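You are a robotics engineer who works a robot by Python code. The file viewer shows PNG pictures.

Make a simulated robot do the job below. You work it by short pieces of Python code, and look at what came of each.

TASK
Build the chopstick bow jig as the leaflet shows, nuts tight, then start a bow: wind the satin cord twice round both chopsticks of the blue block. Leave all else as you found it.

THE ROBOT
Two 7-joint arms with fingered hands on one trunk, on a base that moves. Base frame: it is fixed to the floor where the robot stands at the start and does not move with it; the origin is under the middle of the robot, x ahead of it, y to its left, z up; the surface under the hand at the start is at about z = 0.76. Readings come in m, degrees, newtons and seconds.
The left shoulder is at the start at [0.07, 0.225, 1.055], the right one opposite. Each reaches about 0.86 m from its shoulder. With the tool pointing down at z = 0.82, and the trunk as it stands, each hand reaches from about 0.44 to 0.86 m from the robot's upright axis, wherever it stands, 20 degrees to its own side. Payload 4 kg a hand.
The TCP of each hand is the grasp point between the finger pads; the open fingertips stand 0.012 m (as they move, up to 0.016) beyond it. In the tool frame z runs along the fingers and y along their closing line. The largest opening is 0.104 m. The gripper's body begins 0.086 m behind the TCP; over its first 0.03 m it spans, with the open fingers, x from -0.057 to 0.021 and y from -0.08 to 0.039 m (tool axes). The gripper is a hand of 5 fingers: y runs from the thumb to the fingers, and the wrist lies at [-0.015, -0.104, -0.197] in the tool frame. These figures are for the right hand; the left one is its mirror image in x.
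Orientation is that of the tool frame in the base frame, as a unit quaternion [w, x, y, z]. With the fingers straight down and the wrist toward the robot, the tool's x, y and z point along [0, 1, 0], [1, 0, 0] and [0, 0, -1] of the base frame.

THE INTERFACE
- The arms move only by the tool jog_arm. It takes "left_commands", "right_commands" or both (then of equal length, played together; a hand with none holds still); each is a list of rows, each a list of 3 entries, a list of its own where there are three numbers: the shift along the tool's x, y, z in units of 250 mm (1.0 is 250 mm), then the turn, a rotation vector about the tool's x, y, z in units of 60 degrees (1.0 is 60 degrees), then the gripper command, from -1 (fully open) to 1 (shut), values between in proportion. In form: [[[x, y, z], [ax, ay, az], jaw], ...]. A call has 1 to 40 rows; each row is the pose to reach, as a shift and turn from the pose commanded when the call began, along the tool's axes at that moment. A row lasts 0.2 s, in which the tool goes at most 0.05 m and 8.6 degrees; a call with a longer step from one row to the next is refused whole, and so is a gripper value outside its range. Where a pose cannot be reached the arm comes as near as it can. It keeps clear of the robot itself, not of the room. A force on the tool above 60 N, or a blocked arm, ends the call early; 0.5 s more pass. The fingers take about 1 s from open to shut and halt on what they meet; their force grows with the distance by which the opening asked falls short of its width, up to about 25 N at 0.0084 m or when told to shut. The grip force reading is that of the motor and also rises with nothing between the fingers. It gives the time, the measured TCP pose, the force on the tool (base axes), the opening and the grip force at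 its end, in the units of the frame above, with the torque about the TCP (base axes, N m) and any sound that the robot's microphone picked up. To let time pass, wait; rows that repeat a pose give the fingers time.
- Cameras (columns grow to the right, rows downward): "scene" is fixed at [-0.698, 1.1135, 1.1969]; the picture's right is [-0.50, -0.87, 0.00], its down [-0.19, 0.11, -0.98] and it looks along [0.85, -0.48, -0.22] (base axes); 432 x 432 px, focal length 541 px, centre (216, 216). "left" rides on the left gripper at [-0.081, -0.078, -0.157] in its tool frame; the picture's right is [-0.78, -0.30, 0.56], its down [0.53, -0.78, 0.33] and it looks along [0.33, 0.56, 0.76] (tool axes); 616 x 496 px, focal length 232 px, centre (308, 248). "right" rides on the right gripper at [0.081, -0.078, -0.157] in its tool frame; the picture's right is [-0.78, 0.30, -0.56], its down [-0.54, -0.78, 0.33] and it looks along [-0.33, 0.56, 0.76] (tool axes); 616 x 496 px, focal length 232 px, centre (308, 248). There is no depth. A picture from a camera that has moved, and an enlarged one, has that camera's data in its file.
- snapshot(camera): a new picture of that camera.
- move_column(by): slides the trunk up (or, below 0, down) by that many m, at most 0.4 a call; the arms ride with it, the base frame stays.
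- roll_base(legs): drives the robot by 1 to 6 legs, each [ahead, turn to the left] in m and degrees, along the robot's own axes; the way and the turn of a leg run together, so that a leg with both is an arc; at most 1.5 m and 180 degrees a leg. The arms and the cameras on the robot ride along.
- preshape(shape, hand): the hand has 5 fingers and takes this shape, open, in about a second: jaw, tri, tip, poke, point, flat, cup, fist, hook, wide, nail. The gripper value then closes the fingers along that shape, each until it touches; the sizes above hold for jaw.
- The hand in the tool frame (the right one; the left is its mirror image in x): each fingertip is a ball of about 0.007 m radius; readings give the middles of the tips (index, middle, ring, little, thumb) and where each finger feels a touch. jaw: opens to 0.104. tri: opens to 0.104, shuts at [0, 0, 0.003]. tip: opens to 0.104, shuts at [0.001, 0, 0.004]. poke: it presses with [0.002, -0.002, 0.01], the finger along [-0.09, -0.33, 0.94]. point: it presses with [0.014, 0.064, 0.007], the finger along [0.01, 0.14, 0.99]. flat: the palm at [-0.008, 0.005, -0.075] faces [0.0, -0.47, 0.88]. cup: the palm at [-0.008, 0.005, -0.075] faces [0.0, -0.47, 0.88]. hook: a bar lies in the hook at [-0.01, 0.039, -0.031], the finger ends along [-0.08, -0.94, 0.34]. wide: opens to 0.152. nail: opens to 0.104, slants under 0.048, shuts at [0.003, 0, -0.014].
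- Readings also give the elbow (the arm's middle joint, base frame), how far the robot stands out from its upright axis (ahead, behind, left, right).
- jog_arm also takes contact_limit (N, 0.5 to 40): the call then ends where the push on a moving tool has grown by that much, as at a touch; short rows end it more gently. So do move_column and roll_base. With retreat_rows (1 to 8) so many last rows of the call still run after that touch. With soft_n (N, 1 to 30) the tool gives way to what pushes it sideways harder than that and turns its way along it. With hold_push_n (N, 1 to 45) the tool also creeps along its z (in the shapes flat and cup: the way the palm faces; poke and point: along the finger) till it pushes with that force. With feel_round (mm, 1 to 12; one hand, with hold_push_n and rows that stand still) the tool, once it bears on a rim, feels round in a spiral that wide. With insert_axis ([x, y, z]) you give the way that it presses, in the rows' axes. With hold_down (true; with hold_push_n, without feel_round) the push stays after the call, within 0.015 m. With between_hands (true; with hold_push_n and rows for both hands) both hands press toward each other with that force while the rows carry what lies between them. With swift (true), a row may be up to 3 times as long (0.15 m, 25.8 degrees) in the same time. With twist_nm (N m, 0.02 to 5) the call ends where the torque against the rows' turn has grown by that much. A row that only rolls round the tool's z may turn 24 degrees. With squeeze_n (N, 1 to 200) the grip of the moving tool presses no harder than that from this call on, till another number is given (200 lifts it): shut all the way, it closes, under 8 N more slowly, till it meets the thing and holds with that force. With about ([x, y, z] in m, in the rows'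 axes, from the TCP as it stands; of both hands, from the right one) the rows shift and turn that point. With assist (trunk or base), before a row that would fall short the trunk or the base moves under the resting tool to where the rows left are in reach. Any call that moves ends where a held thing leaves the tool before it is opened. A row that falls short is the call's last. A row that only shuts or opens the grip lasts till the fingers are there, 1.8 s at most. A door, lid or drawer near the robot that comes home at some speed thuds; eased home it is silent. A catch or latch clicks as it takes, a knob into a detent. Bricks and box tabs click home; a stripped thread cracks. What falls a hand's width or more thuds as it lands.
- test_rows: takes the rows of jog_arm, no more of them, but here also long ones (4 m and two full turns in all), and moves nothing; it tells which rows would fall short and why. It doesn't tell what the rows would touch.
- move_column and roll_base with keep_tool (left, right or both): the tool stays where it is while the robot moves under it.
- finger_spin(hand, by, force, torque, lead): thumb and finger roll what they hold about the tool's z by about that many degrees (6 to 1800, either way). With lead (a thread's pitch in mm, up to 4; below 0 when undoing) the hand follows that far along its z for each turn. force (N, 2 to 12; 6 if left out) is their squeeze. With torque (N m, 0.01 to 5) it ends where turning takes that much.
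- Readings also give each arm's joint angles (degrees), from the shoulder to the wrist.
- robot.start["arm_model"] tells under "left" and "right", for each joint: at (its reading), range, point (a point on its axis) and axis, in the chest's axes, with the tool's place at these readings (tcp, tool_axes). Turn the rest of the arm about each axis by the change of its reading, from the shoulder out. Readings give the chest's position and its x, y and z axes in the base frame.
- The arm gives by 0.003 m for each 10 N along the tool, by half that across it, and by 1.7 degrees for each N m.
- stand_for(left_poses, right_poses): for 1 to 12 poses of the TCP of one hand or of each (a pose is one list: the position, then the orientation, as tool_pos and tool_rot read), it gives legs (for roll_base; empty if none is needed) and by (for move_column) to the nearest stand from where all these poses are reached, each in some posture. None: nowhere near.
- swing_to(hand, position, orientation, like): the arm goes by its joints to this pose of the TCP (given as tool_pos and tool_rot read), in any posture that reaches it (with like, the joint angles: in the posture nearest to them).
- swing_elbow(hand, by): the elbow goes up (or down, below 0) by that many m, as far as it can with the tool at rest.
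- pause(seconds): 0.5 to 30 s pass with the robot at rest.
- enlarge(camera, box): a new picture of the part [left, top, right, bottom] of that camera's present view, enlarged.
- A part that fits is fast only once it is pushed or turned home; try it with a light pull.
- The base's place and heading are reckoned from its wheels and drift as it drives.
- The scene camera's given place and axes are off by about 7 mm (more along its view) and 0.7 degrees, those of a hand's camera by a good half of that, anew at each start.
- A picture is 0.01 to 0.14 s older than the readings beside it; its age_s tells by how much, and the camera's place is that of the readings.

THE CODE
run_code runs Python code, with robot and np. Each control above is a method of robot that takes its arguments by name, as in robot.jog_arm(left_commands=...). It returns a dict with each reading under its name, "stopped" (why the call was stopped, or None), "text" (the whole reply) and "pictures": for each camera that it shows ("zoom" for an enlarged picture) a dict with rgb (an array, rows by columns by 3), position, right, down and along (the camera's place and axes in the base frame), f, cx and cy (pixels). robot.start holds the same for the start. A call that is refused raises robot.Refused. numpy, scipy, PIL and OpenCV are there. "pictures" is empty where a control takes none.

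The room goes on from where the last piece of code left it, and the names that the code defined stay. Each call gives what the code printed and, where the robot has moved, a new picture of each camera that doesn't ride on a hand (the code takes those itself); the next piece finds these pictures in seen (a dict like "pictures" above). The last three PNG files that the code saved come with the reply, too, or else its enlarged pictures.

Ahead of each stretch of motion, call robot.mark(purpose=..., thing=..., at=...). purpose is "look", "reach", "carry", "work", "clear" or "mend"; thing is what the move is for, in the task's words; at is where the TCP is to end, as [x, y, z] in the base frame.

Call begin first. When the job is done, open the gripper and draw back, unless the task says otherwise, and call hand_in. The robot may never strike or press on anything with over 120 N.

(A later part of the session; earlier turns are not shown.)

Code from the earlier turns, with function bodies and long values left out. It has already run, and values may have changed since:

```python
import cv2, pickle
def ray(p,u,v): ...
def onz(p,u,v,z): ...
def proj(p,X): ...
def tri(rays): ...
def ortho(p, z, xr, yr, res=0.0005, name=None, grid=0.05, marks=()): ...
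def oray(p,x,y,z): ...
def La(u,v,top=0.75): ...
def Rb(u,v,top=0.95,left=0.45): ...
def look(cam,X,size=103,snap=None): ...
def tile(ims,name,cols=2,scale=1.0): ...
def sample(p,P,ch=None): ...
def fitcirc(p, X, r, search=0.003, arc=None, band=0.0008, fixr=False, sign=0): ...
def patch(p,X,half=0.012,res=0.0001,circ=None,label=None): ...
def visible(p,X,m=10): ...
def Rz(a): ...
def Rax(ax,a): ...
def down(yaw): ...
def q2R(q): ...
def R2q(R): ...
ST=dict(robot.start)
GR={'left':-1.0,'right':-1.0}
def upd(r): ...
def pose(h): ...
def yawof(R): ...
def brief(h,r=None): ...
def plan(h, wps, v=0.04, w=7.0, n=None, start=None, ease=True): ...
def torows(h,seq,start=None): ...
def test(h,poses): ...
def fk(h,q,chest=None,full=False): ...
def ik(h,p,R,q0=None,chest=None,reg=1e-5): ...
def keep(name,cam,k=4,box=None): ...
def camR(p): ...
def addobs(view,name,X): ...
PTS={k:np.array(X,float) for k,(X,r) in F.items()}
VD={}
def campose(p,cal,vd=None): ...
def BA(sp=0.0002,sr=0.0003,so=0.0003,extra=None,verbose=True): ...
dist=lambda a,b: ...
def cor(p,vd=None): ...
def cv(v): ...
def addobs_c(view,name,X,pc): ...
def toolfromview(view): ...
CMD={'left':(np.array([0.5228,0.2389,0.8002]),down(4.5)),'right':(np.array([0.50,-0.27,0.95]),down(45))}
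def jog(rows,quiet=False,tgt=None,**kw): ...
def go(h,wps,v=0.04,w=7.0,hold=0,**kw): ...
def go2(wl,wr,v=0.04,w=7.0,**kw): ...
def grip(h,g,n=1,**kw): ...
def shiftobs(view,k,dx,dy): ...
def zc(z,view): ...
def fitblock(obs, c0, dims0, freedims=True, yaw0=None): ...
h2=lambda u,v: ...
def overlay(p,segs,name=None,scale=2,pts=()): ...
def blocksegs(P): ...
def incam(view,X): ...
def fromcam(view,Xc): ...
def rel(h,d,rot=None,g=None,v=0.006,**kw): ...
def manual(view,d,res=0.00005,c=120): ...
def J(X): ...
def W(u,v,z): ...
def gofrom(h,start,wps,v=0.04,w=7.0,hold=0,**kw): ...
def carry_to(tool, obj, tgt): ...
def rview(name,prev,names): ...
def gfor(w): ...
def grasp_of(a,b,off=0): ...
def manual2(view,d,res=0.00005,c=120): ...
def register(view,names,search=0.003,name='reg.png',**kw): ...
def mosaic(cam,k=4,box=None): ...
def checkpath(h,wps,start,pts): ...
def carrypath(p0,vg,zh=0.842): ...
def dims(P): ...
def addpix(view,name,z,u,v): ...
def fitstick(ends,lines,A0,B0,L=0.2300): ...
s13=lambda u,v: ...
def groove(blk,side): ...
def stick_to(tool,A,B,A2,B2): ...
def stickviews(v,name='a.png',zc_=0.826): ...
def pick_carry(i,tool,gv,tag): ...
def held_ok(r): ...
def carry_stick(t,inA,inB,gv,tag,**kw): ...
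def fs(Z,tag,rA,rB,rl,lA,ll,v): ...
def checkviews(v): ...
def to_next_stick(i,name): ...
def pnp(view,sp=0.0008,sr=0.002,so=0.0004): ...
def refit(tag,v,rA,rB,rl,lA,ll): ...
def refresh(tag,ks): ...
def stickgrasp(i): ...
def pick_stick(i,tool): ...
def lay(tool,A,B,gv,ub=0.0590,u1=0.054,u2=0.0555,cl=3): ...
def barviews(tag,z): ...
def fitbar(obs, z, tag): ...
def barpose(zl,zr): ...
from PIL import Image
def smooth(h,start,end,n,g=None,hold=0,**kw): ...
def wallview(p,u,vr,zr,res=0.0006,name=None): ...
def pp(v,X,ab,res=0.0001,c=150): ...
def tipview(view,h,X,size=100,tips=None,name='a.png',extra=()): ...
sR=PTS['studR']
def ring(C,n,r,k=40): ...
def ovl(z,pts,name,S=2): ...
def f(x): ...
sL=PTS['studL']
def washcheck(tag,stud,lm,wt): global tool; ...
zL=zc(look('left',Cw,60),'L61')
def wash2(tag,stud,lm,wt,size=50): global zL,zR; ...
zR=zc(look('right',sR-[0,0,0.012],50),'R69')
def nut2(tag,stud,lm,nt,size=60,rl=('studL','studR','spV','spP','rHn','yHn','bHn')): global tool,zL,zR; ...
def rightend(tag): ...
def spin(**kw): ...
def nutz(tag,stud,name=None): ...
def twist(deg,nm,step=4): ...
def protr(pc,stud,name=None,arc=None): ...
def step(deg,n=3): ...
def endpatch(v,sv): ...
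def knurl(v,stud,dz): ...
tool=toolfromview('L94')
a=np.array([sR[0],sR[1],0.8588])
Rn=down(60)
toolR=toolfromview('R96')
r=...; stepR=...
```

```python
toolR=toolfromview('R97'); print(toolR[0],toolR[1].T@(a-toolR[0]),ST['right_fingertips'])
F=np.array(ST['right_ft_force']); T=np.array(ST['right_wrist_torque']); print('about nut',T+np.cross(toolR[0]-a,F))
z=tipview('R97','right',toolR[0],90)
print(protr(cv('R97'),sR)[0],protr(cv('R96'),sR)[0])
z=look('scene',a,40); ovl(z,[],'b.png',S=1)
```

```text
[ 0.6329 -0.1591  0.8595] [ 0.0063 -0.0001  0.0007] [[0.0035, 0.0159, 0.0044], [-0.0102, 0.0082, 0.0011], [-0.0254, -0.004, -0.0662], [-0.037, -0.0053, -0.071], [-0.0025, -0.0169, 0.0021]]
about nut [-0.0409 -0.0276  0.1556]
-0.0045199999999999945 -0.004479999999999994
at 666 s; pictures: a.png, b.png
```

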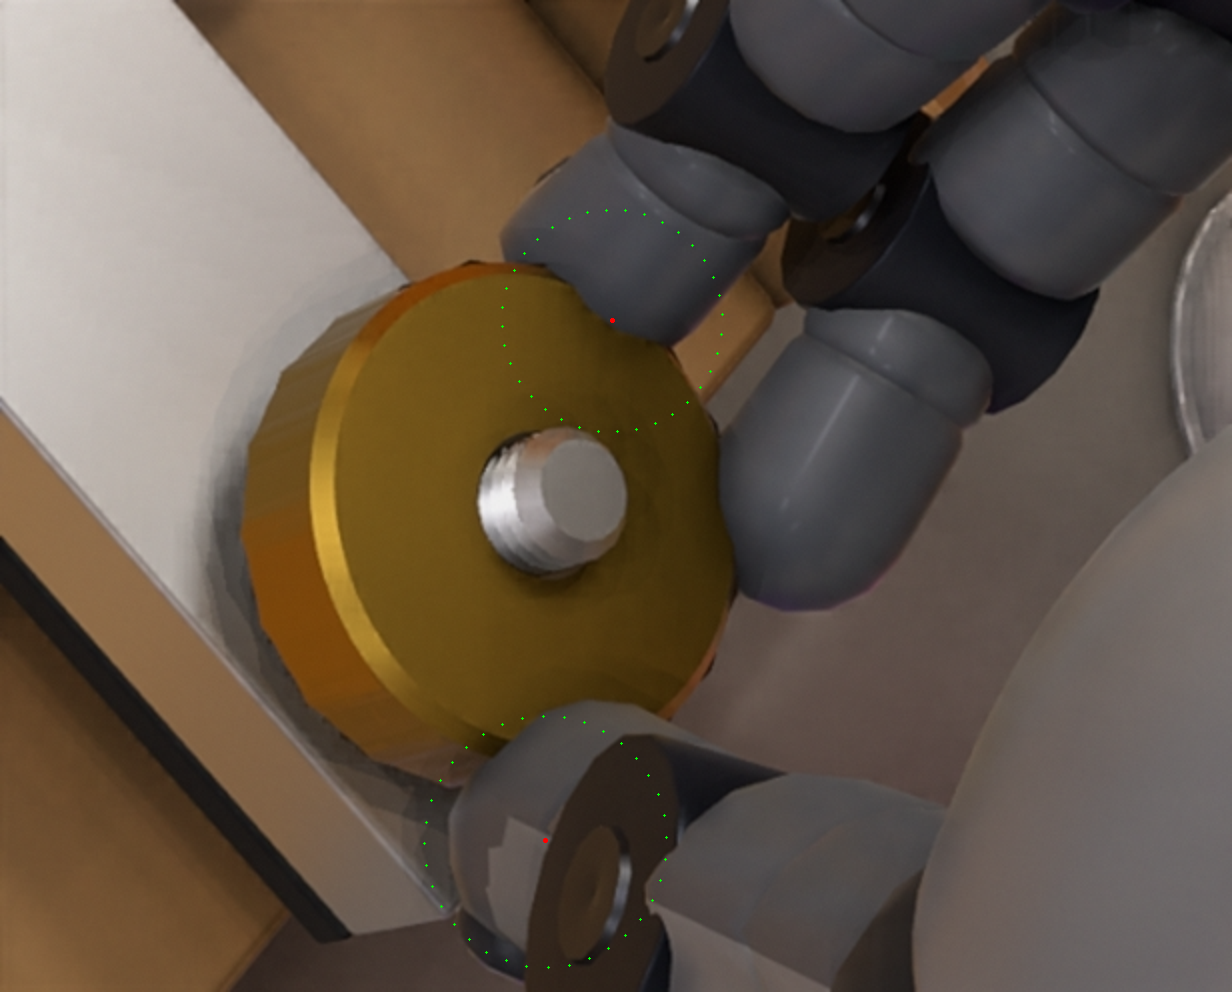

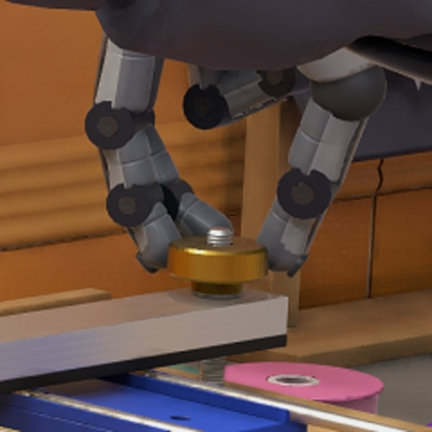

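```python
robot.mark(purpose='mend',thing='thumb nut',at=[float(x) for x in a])
r=grip('right',gfor(0.05),n=1)
keep('R98','right'); VD['R98']=np.zeros(6); register('R98',['studR','yHn','bHn','bHf'],name=None,sp=0.002,sr=0.0021); toolR=toolfromview('R98'); print(toolR[1].T@(a-toolR[0]))
Rn=down(55); a2=a+Rn@np.array([0.0015,-0.0005,0])+[0,0,-0.0008]
r=gofrom('right',toolR,[(a2,Rn,gfor(0.042),0.003)],contact_limit=4)
keep('R99','right'); VD['R99']=np.zeros(6); register('R99',['studR','rHn','yHn','bHn','bHf'],name=None,sp=0.002,sr=0.0021); toolR=toolfromview('R99'); print(toolR[1].T@(a-toolR[0]))
z=tipview('R99','right',toolR[0],90)
```

```text
t=668.5 right: pos [ 0.6316 -0.16    0.8581] yaw 24.24 z [ 0.0011  0.0017 -1.    ] F [-0.7, 0.1, -0.8] T [0.02, 0.01, -0.01] w 0.0516 g 0.0 stop None
    left_mean force: [-0.01, 0.1, 0.07] | right_mean force: [2.29, -1.78, 1.48] | right joints allow a turn about the tool's z of: [150.0, -180.0]
    meas-cmd mm [ 2.7 -4.5 -0.6] deg [-0.14 -0.17  0.44]
R98 vd [-0.31  1.    1.07 -1.45 -1.08  0.28] res {'studR': 0.3, 'yHn': 1.0, 'bHn': 1.2, 'bHf': 0.4}
[0.0061 0.0004 0.0007]
t=670.3 right: pos [ 0.6262 -0.1471  0.8563] yaw 55.20 z [ 0.0038 -0.0012 -1.    ] F [0.0, 1.2, -0.5] T [0.01, -0.02, 0.03] w 0.0437 g 0.0 stop None
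    right joints allow a turn about the tool's z of: [180.0, -160.0]
    meas-cmd mm [ 1.   2.1 -1. ] deg [-0.2  -0.3   0.53]
R99 vd [ 1.39  0.14  2.27 -0.27 -1.04 -5.13] res {'studR': 0.3, 'rHn': 0.6, 'yHn': 0.2, 'bHn': 0.8, 'bHf': 0.3}
[-0.0064 -0.0029 -0.001 ]
at 670 s; pictures: scene, a.png
```

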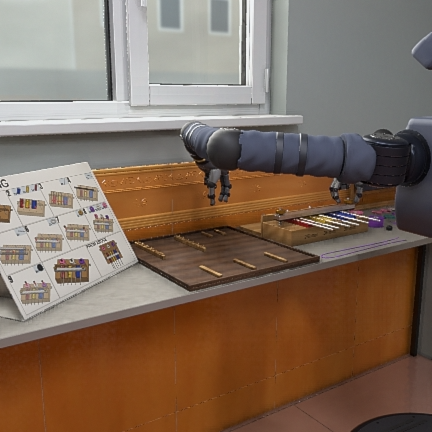

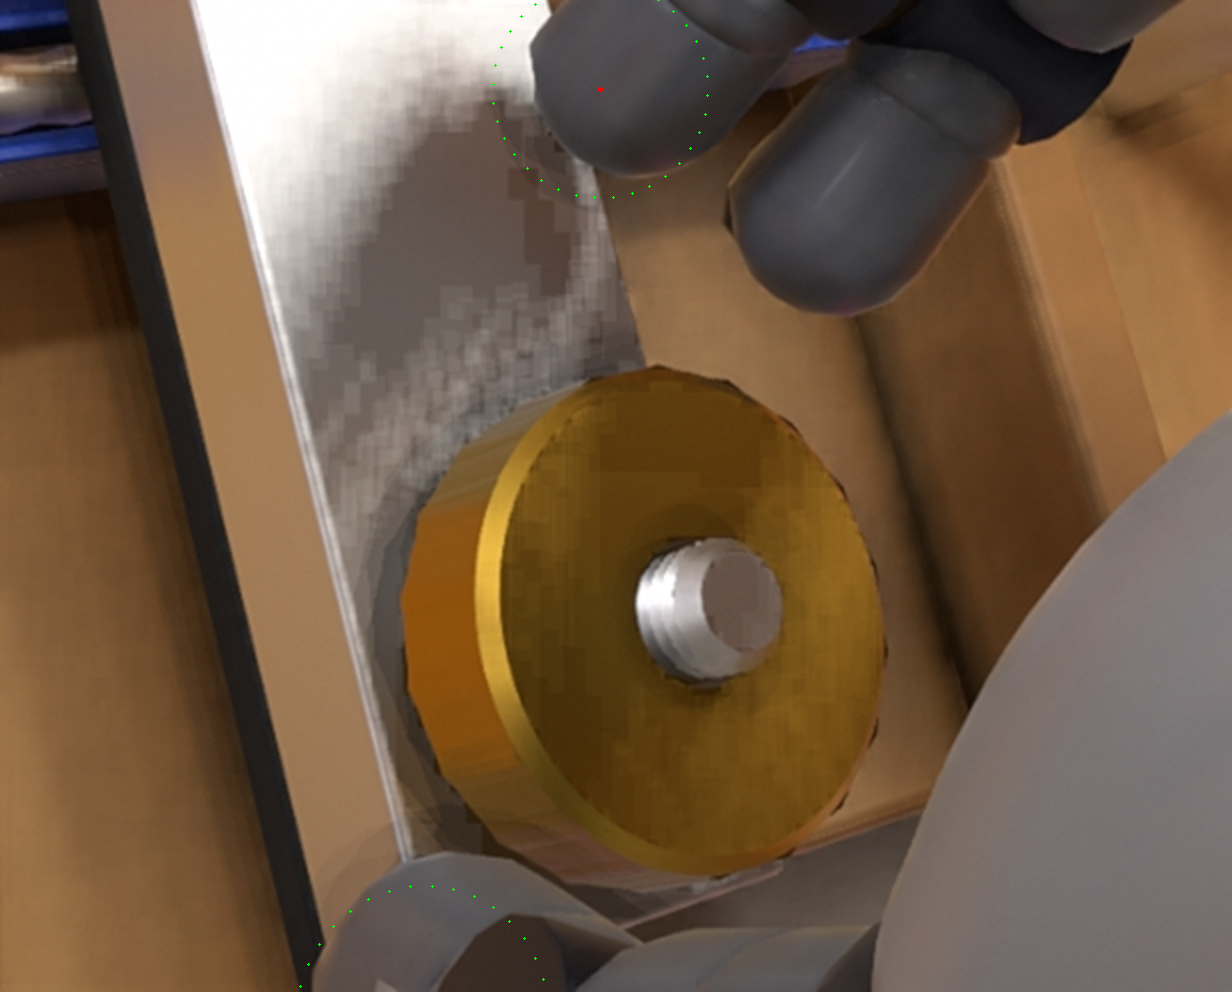

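```python
a2=a+toolR[1]@np.array([0.002,0,0])+[0,0,-0.0008]
r=gofrom('right',toolR,[(a2,None,gfor(0.042),0.002)],contact_limit=4)
keep('R100','right'); VD['R100']=np.zeros(6); register('R100',['studR','rHn','yHn','bHn','bHf'],name=None,sp=0.002,sr=0.0021); toolR=toolfromview('R100'); e=toolR[1].T@(a-toolR[0]); print(e)
if -0.004<e[0]<0.0 and abs(e[1])<0.002:
    robot.mark(purpose='work',thing='thumb nut',at=[float(x) for x in a])
    r=grip('right',1.0,n=1,squeeze_n=200)
    r=stepR(22,n=3)
    keep('R101','right'); VD['R101']=np.zeros(6); register('R101',['studR','yHn','bHn','bHf'],name=None,sp=0.002,sr=0.0021); toolR=toolfromview('R101'); print(toolR[1].T@(a-toolR[0]))
    F=np.array(ST['right_ft_force']); T=np.array(ST['right_wrist_torque']); print('about nut',T+np.cross(toolR[0]-a,F))
    tile([knurl(v,sR,-0.0055) for v in('R96','R98','R100','R101')],'b.png',1)
    z=tipview('R101','right',toolR[0],90)
```

```text
t=671.2 right: pos [ 0.6286 -0.1517  0.8573] yaw 55.09 z [ 0.0038 -0.0012 -1.    ] F [0.4, 0.1, -0.8] T [0.01, 0.0, -0.01] w 0.0437 g 0.1 stop None
    right joints allow a turn about the tool's z of: [180.0, -150.0]
    meas-cmd mm [ 1.4  2.4 -0.2] deg [-0.2  -0.3   0.42]
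R100 vd [ 1.03  0.32  1.15 -0.07  0.66 -0.94] res {'studR': 0.3, 'rHn': 0.1, 'yHn': 0.2, 'bHn': 0.5, 'bHf': 0.4}
[-0.0028  0.0002 -0.0013]
t=672.7 right: pos [ 0.6284 -0.1514  0.8573] yaw 55.20 z [ 0.0019 -0.0006 -1.    ] F [-0.5, 1.2, 0.1] T [0.02, 0.01, -0.01] w 0.0231 g 17.3 stop None
    left_mean force: [-0.01, -0.12, -0.2] | right_mean force: [0.31, 0.35, -0.08] | right_touch: [[0.0047, 0.0119, 0.0049], [-0.0076, 0.0119, 0.0043], -, -, [-0.0017, -0.0154, 0.0039]] | right joints allow a turn about the tool's z of: [180.0, -150.0]
    meas-cmd mm [ 1.2  2.7 -0.2] deg [-0.17 -0.19  0.53]
33.3 T [-0.01, 0.0, 0.14] F [-3.1, 2.1, 0.3] w 0.0188 24.6 [[0.0071, 0.0106, 0.0032], [-0.008, 0.0135, 0.0037], None, None, [-0.0044, -0.014, 0.0019]] None
R101 vd [ 1.05  0.2   1.43 -1.16  0.1  -1.14] res {'studR': 0.5, 'yHn': 0.6, 'bHn': 1.2, 'bHf': 0.4}
[-0.0035  0.0004 -0.0016]
about nut [-0.0059  0.0055  0.1438]
at 674 s; pictures: scene, b.png, a.png
```

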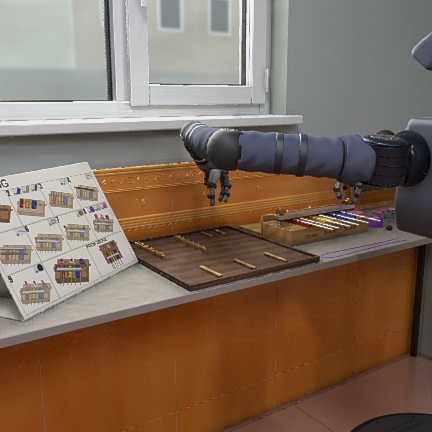

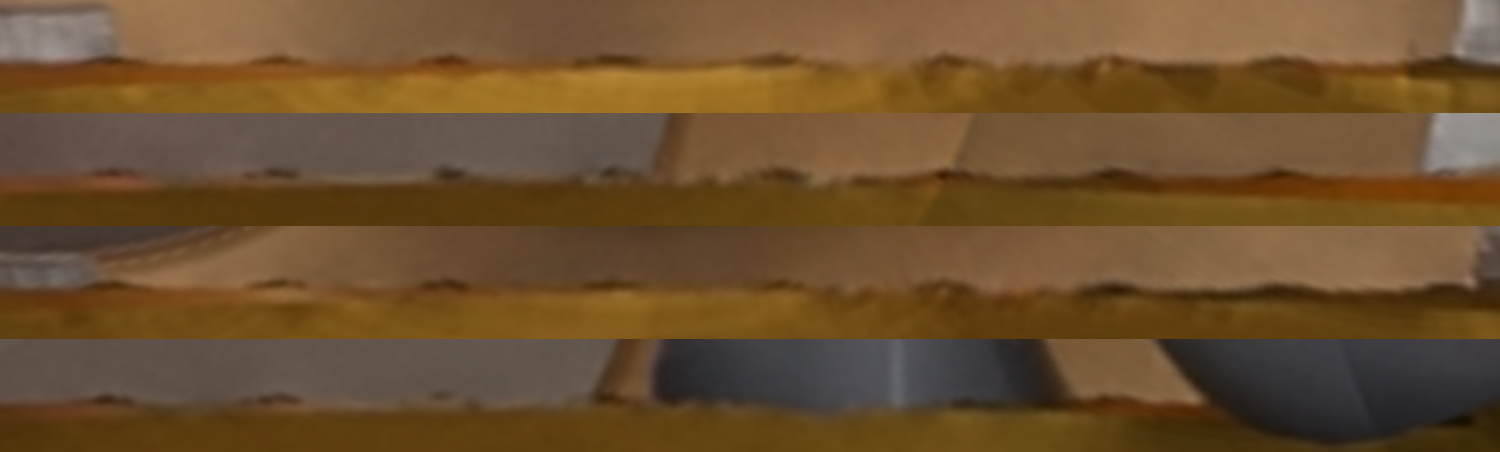

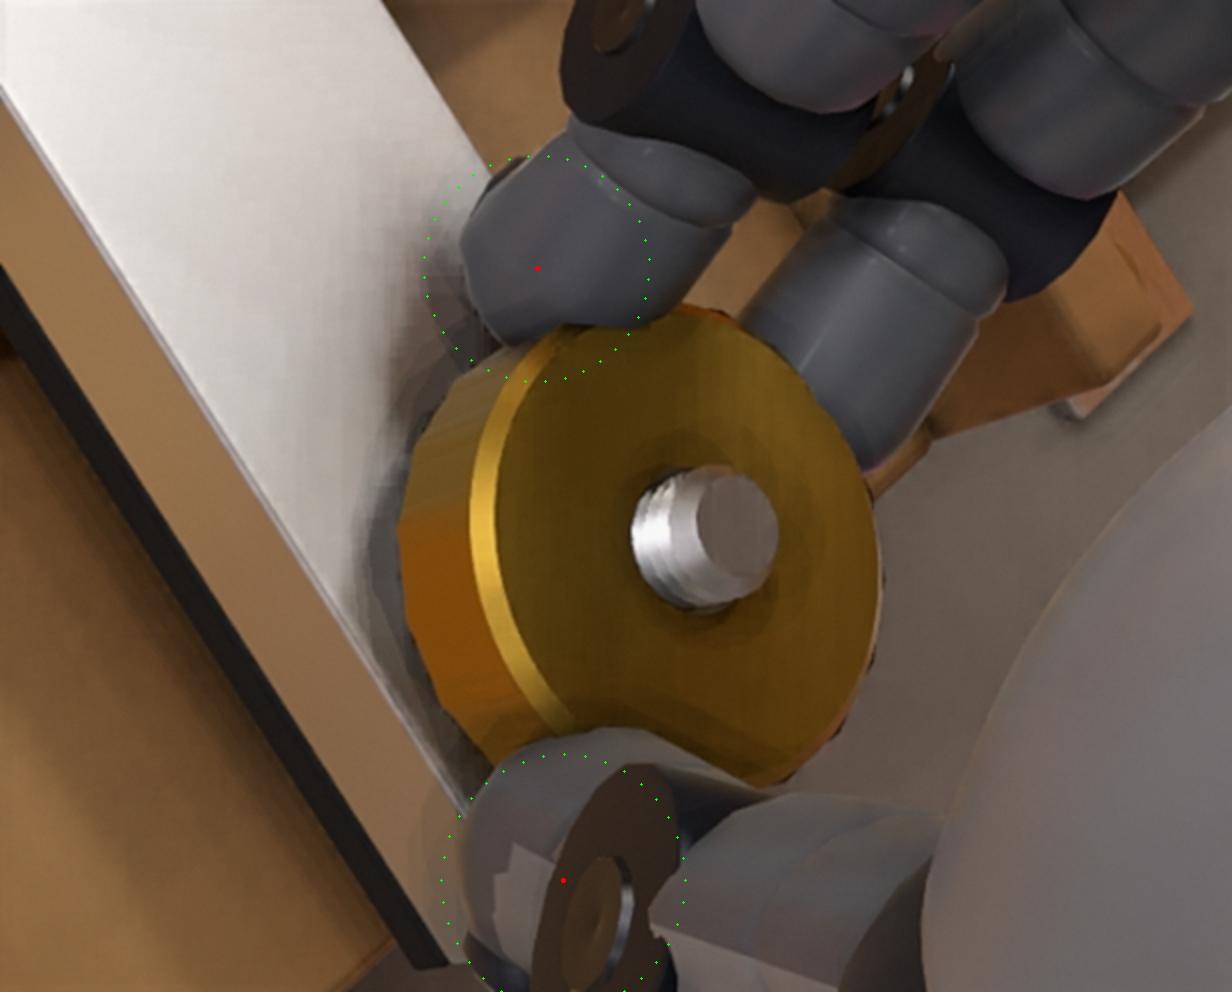

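```python
print(ST['time_s'],pose('right')[0],yawof(pose('right')[1]))
r=stepR(13,n=2)
keep('R102','right'); VD['R102']=np.zeros(6); register('R102',['studR','yHn','bHn','bHf'],name=None,sp=0.002,sr=0.0021); toolR=toolfromview('R102'); print(toolR[1].T@(a-toolR[0]),ST['right_fingertips'])
F=np.array(ST['right_ft_force']); T=np.array(ST['right_wrist_torque']); print('about nut',T+np.cross(toolR[0]-a,F))
tile([knurl(v,sR,-0.0055) for v in('R96','R100','R101','R102')],'b.png',1)
z=tipview('R102','right',toolR[0],90)
```

```text
673.8 [ 0.6284 -0.1518  0.857 ] 33.281803653889625
20.4 T [0.06, 0.0, 0.36] F [2.2, 2.9, 0.2] w 0.0175 25.5 [[0.0079, 0.0108, 0.0037], [-0.0079, 0.0137, 0.0039], None, None, [-0.0033, -0.0147, 0.0025]] None
R102 vd [ 0.69  0.9   0.3   1.76 -1.   -0.74] res {'studR': 0.8, 'yHn': 0.3, 'bHn': 0.9, 'bHf': 0.3}
[-0.0028  0.0006 -0.0013] [[0.0101, 0.0143, 0.0028], [-0.0096, 0.0171, 0.0037], [-0.0245, -0.0054, -0.066], [-0.0371, -0.006, -0.0712], [-0.0058, -0.019, 0.0018]]
about nut [ 0.0641 -0.0025  0.3501]
at 675 s; pictures: scene, b.png, a.png
```

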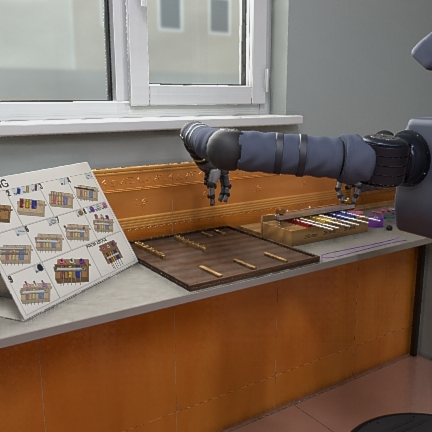

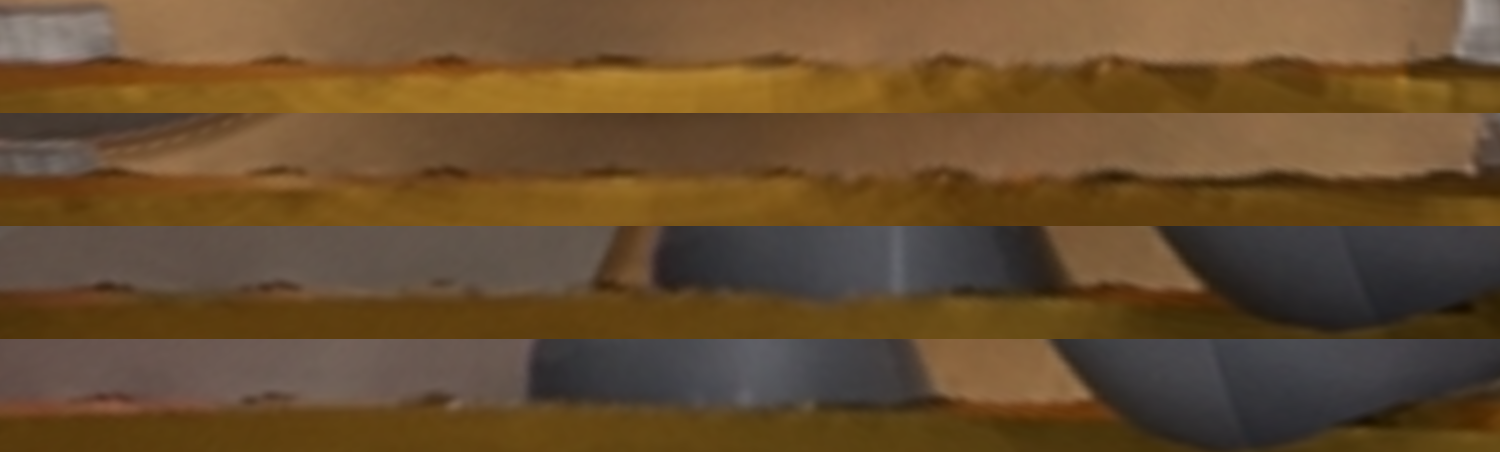

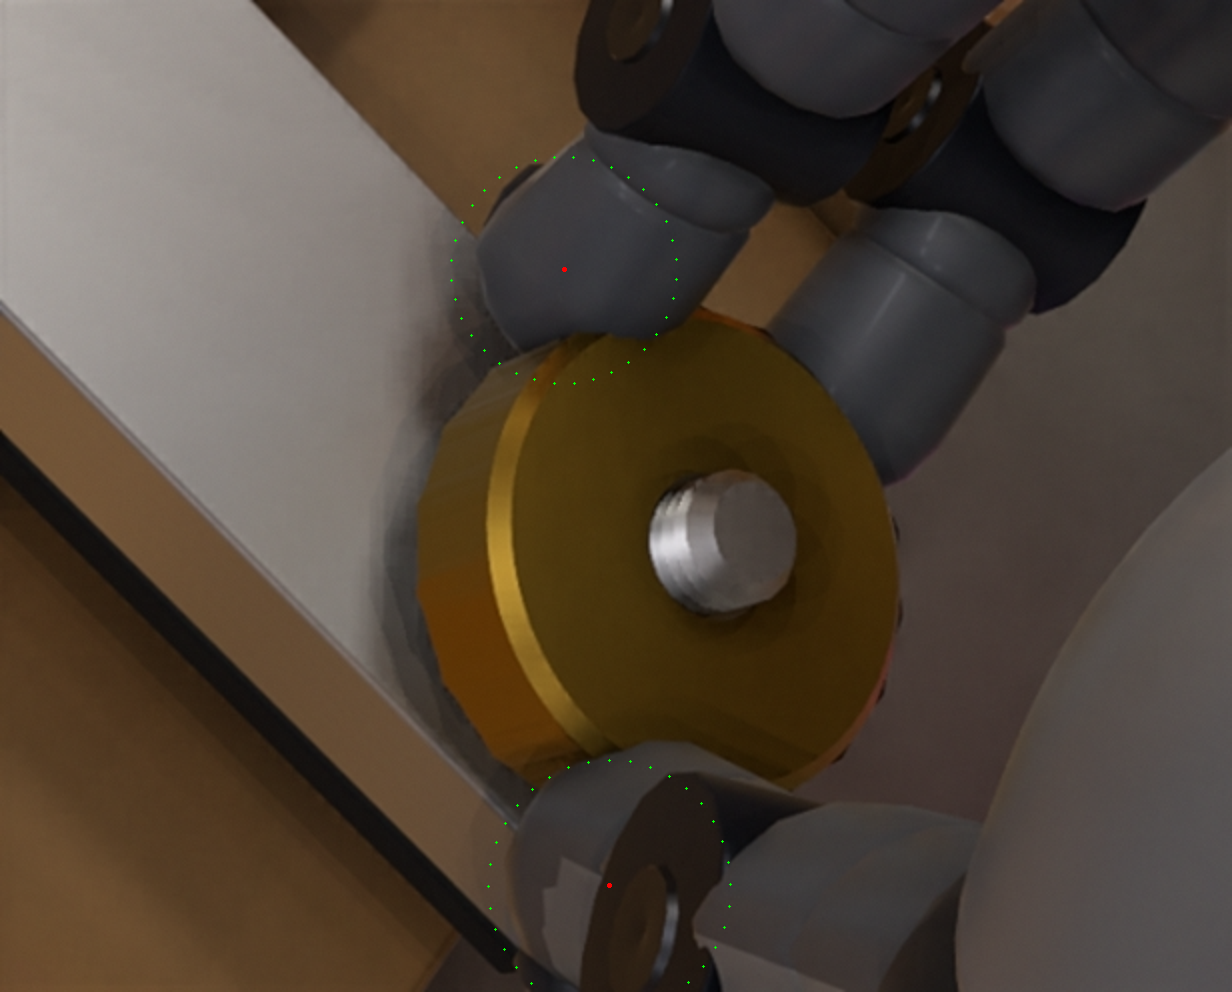

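```python
robot.mark(purpose='clear',thing='thumb nut',at=[float(x) for x in a+[0,0,0.03]])
r=grip('right',gfor(0.05),n=1)
sP=PTS['spP'].copy(); Rs=down(48); tgS=np.array([sP[0],sP[1],0.7865])
robot.mark(purpose='reach',thing='pink spool',at=[float(x) for x in tgS])
r=gofrom('right',toolR,[(toolR[0]+[0,0,0.027],None,None,0.012),(np.array([0.675,-0.225,0.875]),down(42),gfor(0.074),0.03),(tgS+[0,0,0.035],Rs,gfor(0.074),0.018)])
def regR(tag,lm,name='b.png',sp=0.0015):
    global toolR
    keep('R'+tag,'right'); VD['R'+tag]=np.zeros(6); register('R'+tag,lm,name=name,sp=sp,sr=0.0021); toolR=toolfromview('R'+tag)
    print('toolR',toolR[0],'read',pose('right')[0],round(yawof(toolR[1]),2),toolR[1][:,2])
regR('103',['spP','spV','studR','bHn','bHf','yHn','pinR'])
C,rr,e=fitcirc(cv('R103'),sP,0.0285,search=0.002,band=0.001); print('spool',C-sP,rr,e)
z=tipview('R103','right',toolR[0]-[0,0,0.02],200,extra=ring(sP,[0,0,1],rr))
ortho(cv('R103'),0.77,(0.55,0.88),(-0.42,-0.12),0.0003,'c.png',0.05)
```

```text
t=676.5 right: pos [ 0.6277 -0.1525  0.8574] yaw 20.04 z [-0.0016  0.0011 -1.    ] F [0.0, 0.9, 0.5] T [-0.01, 0.0, 0.0] w 0.052 g 0.0 stop None
    left_mean force: [-0.04, -0.07, 0.06] | right_mean force: [0.18, 0.79, -0.49] | right joints allow a turn about the tool's z of: [140.0, -190.0]
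    meas-cmd mm [ 0.5  1.6 -0.1] deg [-0.07  0.02  0.38]
t=679.1 right: pos [ 0.6996 -0.2588  0.8202] yaw 47.44 z [-0.0052 -0.0023 -1.    ] F [-0.9, -0.3, 0.1] T [-0.03, 0.03, 0.01] w 0.0728 g 0.2 stop None
    right joints allow a turn about the tool's z of: [190.0, -70.0]
    meas-cmd mm [ 1.9  2.1 -1.4] deg [0.1  0.08 0.18]
R103 vd [ 0.02 -0.56  1.2   0.14  2.    1.87] res {'spP': 0.5, 'spV': 0.9, 'studR': 0.3, 'bHn': 0.8, 'bHf': 0.8}
toolR [ 0.7001 -0.2587  0.822 ] read [ 0.6996 -0.2588  0.8202] 47.46 [-0.0052 -0.0025 -1.    ]
spool [-0.0001 -0.0001  0.    ] 0.02886306375129546 4.581437386376181e-05
at 679 s; pictures: scene, b.png, a.png, c.png
```

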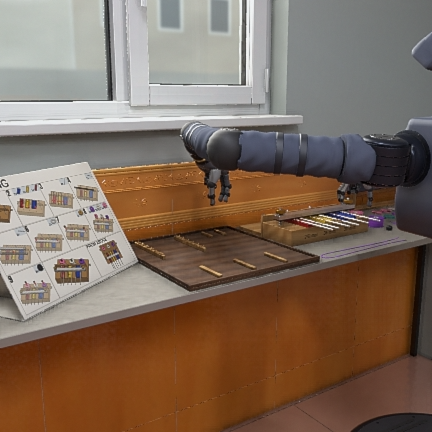

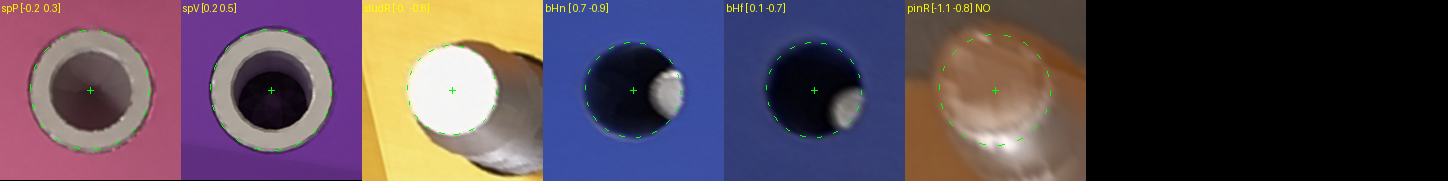

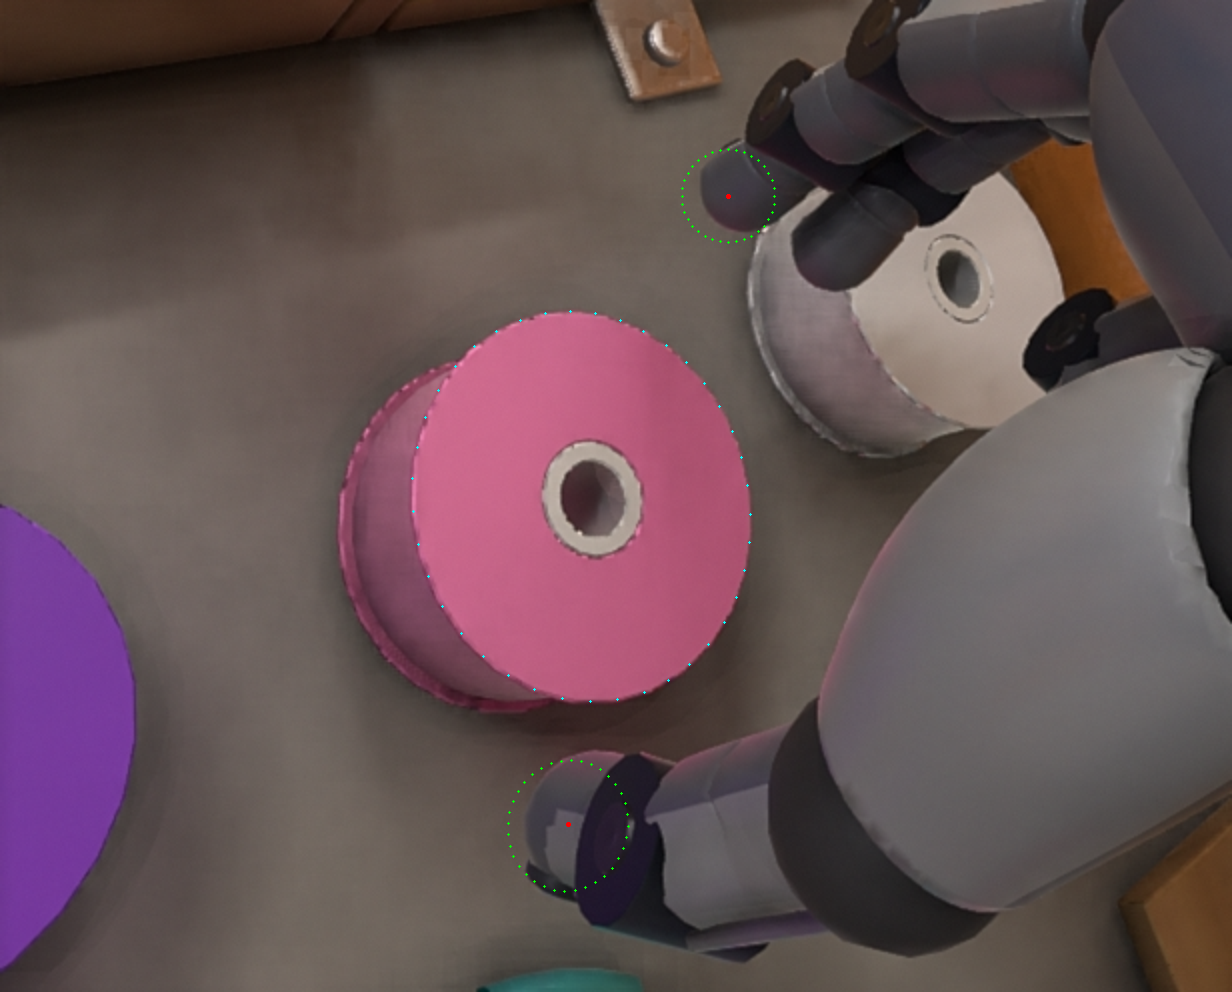

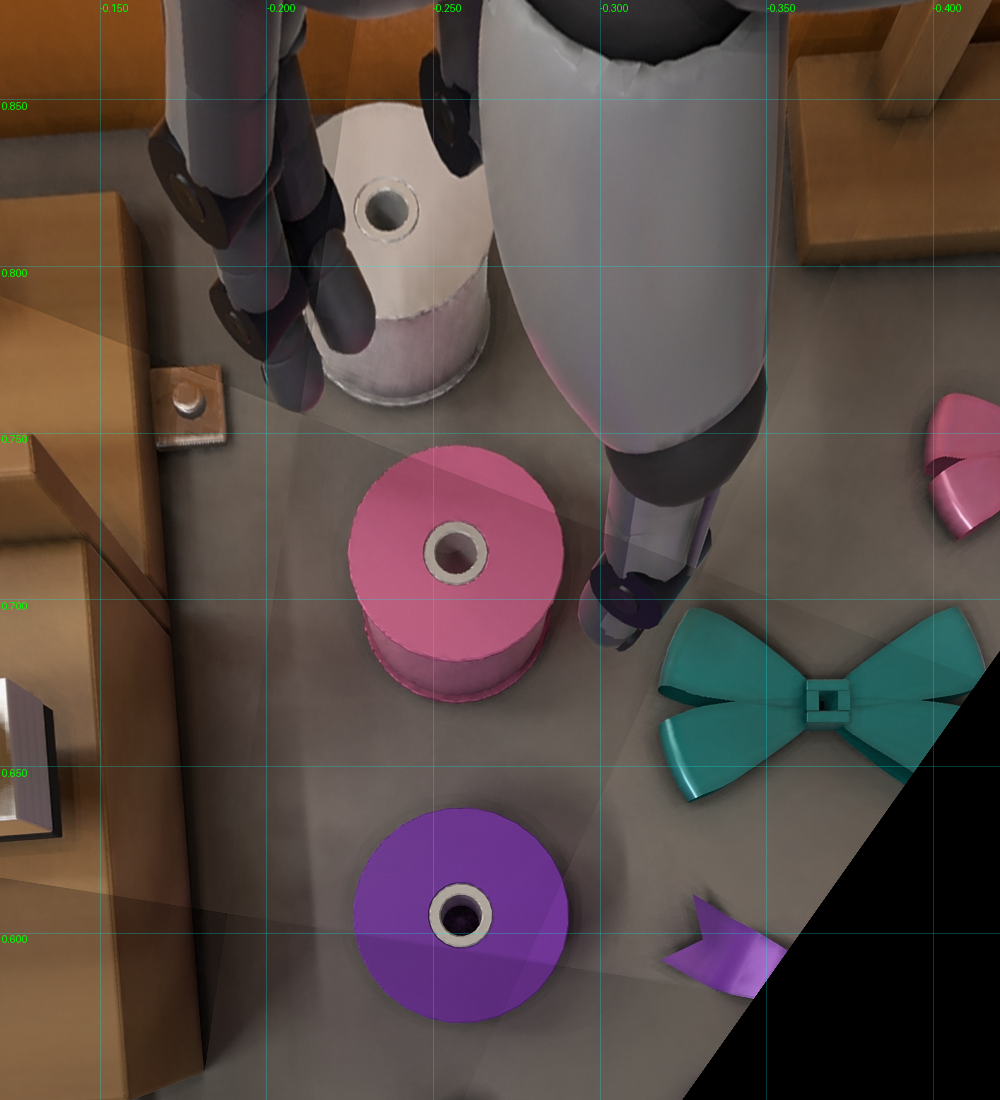

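```python
tgS=np.array([sP[0],sP[1],0.7855])-Rs@np.array([0,-0.0004,0])
r=gofrom('right',toolR,[(tgS+[0,0,0.012],Rs,None,0.008),(tgS,Rs,gfor(0.070),0.005)],contact_limit=3)
def held(r,h='right'):
    t=r.get(h+'_touch'); return bool(t) and t[4] is not None and (t[0] is not None or t[1] is not None)
if not r['stopped']:
    r=grip('right',1.0,n=1,squeeze_n=9)
    regR('104',['spV','studR','bHn','bHf'],name=None)
    C,rr,e=fitcirc(cv('R104'),sP,0.0083,search=0.003,band=0.0004,sign=-1); print(C-sP,rr,e)
    st=toolR[1].T@(C-toolR[0]); print('spool top in tool',st)
    z=tipview('R104','right',toolR[0],170,extra=ring(C,[0,0,1],0.0289))
```

```text
t=681.0 right: pos [ 0.6995 -0.2569  0.7864] yaw 47.91 z [-0.004  -0.0049 -1.    ] F [-0.9, 0.8, -0.2] T [0.01, 0.0, -0.04] w 0.0698 g 0.1 stop None
    right joints allow a turn about the tool's z of: [190.0, -70.0]
    meas-cmd mm [0.9 1.8 1.3] deg [-0.19  0.31  0.11]
t=682.3 right: pos [ 0.6994 -0.2569  0.7867] yaw 47.91 z [-0.004  -0.0049 -1.    ] F [0.0, -0.2, -0.3] T [0.03, 0.01, -0.02] w 0.0513 g 9.0 stop None
    left_mean force: [0.2, 0.07, 0.23] | right_mean force: [0.06, 0.11, -0.08] | right_touch: [[0.0082, 0.0289, 0.0036], [-0.0067, 0.0275, 0.0038], -, -, [0.0013, -0.0281, 0.0036]] | right joints allow a turn about the tool's z of: [190.0, -70.0]
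    meas-cmd mm [0.8 1.8 1.6] deg [-0.19  0.31  0.11]
R104 vd [ 1.4  -1.18  0.99  0.68  0.38  0.36] res {'spV': 0.5, 'studR': 0.6, 'bHn': 1.0, 'bHf': 0.6}
toolR [ 0.7004 -0.2566  0.7866] read [ 0.6994 -0.2569  0.7867] 47.91 [-0.0045 -0.0039 -1.    ]
[0.0002 0.0007 0.    ] 0.008325667661441752 5.9414229410130186e-05
spool top in tool [ 0.      0.0007 -0.0058]
at 682 s; pictures: scene, a.png
```

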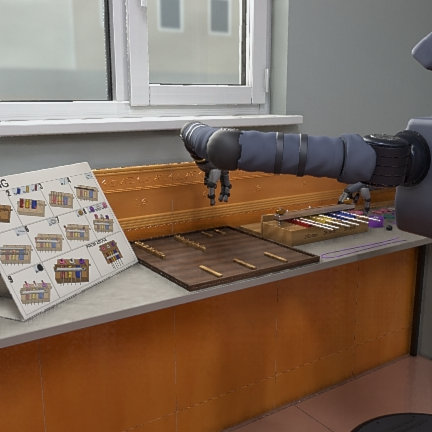

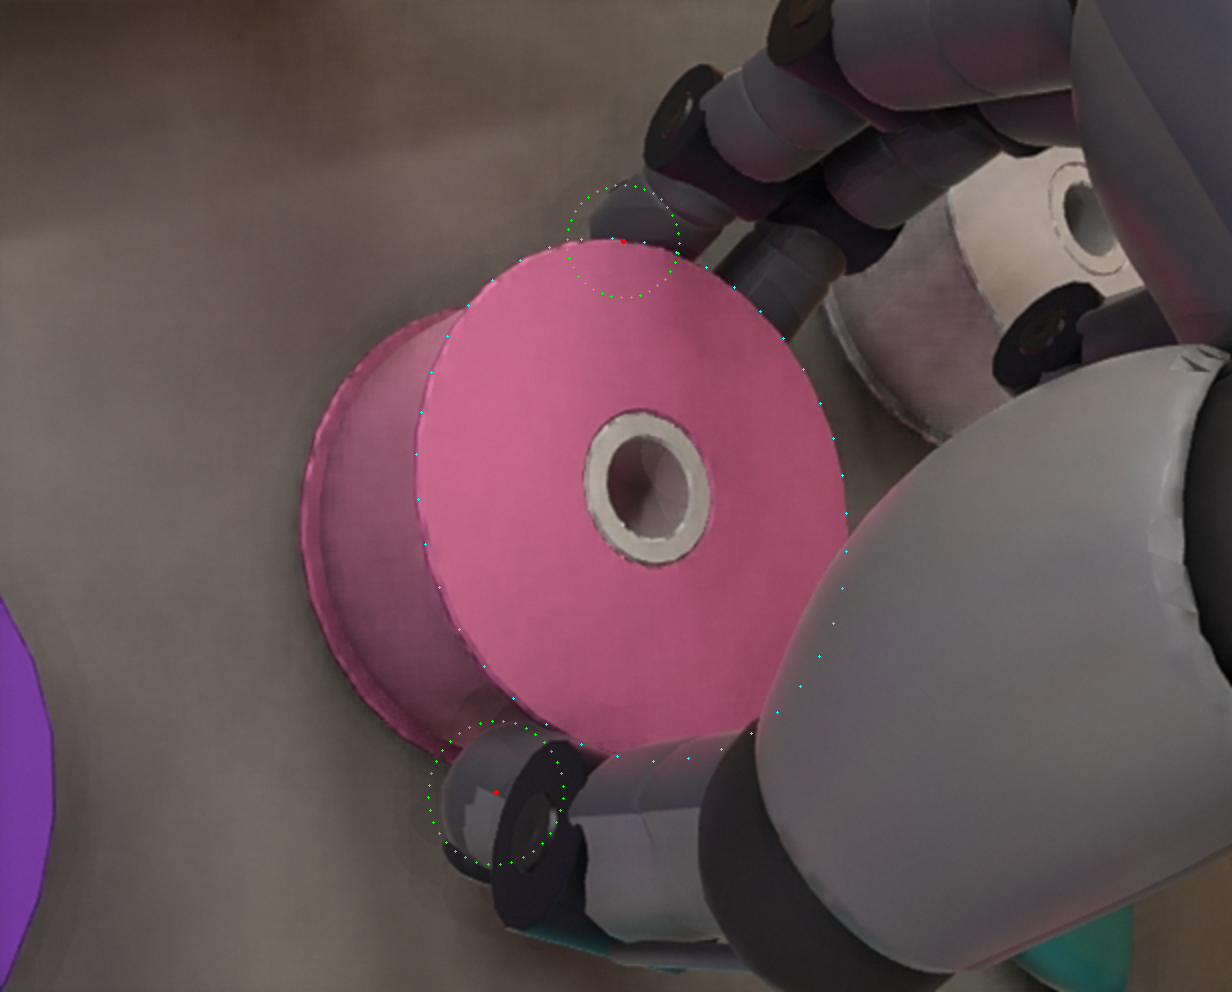

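```python
HS=0.0304
def spoolcarry(pin,name,via):
    global r
    robot.mark(purpose='carry',thing=name,at=[float(pin[0]),float(pin[1]),0.802])
    hov=pin+[0,0,HS+0.008]-toolR[1]@st
    r=gofrom('right',toolR,[(toolR[0]+[0,0,0.016],None,None,0.008)]+via+[(hov+[0.001,-0.02,0.02],None,None,0.035),(hov,None,None,0.014)])
    print(r.get('right_touch'))
def spoolcheck(tag,pin,lm):
    global zL,zR
    regR(tag,lm,name=None)
    Cs=toolR[0]+toolR[1]@st; print('spool top-pin',np.round((Cs-pin)*1000,2))
    pts=np.vstack([ring(Cs,[0,0,1],0.0083),ring(Cs,[0,0,1],0.0289),ring(Cs-[0,0,HS],[0,0,1],0.0289),ring(pin,[0,0,1],0.0033,20),ring(np.array([pin[0],pin[1],0.777]),[0,0,1],0.004,20)])
    zR=zc(look('right',Cs-[0,0,0.02],150),'R'+tag); ovl(zR,pts,'a.png')
    keep('L'+tag,'left'); VD['L'+tag]=np.zeros(6); register('L'+tag,['rHn','yHn','yHf','studL','bHf','rHf'],name=None,sp=0.002,sr=0.002)
    zL=zc(look('left',Cs-[0,0,0.03],80),'L'+tag); ovl(zL,pts,'b.png')
    return Cs
pL=PTS['pinL']
spoolcarry(pL,'pink spool',[(toolR[0]+[0.008,0.012,0.08],None,None,0.025),(W(0.125,-0.10,0.882),None,None,0.035)])
Cs=spoolcheck('105',pL,['studL','rHn','rHf','yHf','yHn'])
```

```text
t=686.4 right: pos [0.7441 0.1072 0.8503] yaw 47.80 z [ 0.01   -0.0017 -0.9999] F [-0.2, -0.2, 0.0] T [0.02, 0.05, 0.02] w 0.0499 g 8.7 stop None
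    right_touch: [[0.0084, 0.0285, 0.0044], [-0.0068, 0.0269, 0.0042], -, -, [0.0013, -0.0281, 0.0032]] | right joints allow a turn about the tool's z of: [70.0, -30.0]
    meas-cmd mm [ 0.3  1.  -0.7] deg [-0.01 -0.5   0.01]
[[0.0084, 0.0285, 0.0044], [-0.0068, 0.0269, 0.0042], None, None, [0.0013, -0.0281, 0.0032]]
R105 vd [ 0.52  0.63  1.    0.05 -1.21  1.8 ] res {'studL': 0.3, 'rHn': 0.4}
toolR [0.7445 0.1082 0.8521] read [0.7441 0.1072 0.8503] 47.97 [ 0.0086 -0.0017 -1.    ]
spool top-pin [-0.76 -0.38 39.11]
L105 vd [ 2.04  0.26 -0.98 -1.64  0.68  0.14] res {'rHn': 0.9, 'yHn': 0.7, 'yHf': 2.2, 'studL': 1.1, 'rHf': 39.9}
L105 vd [ 1.5   1.31  0.38 -0.32 -0.11  0.9 ] res {'rHn': 0.6, 'yHn': 0.7, 'yHf': 0.5, 'studL': 0.3}
at 686 s; pictures: scene, a.png, b.png
```

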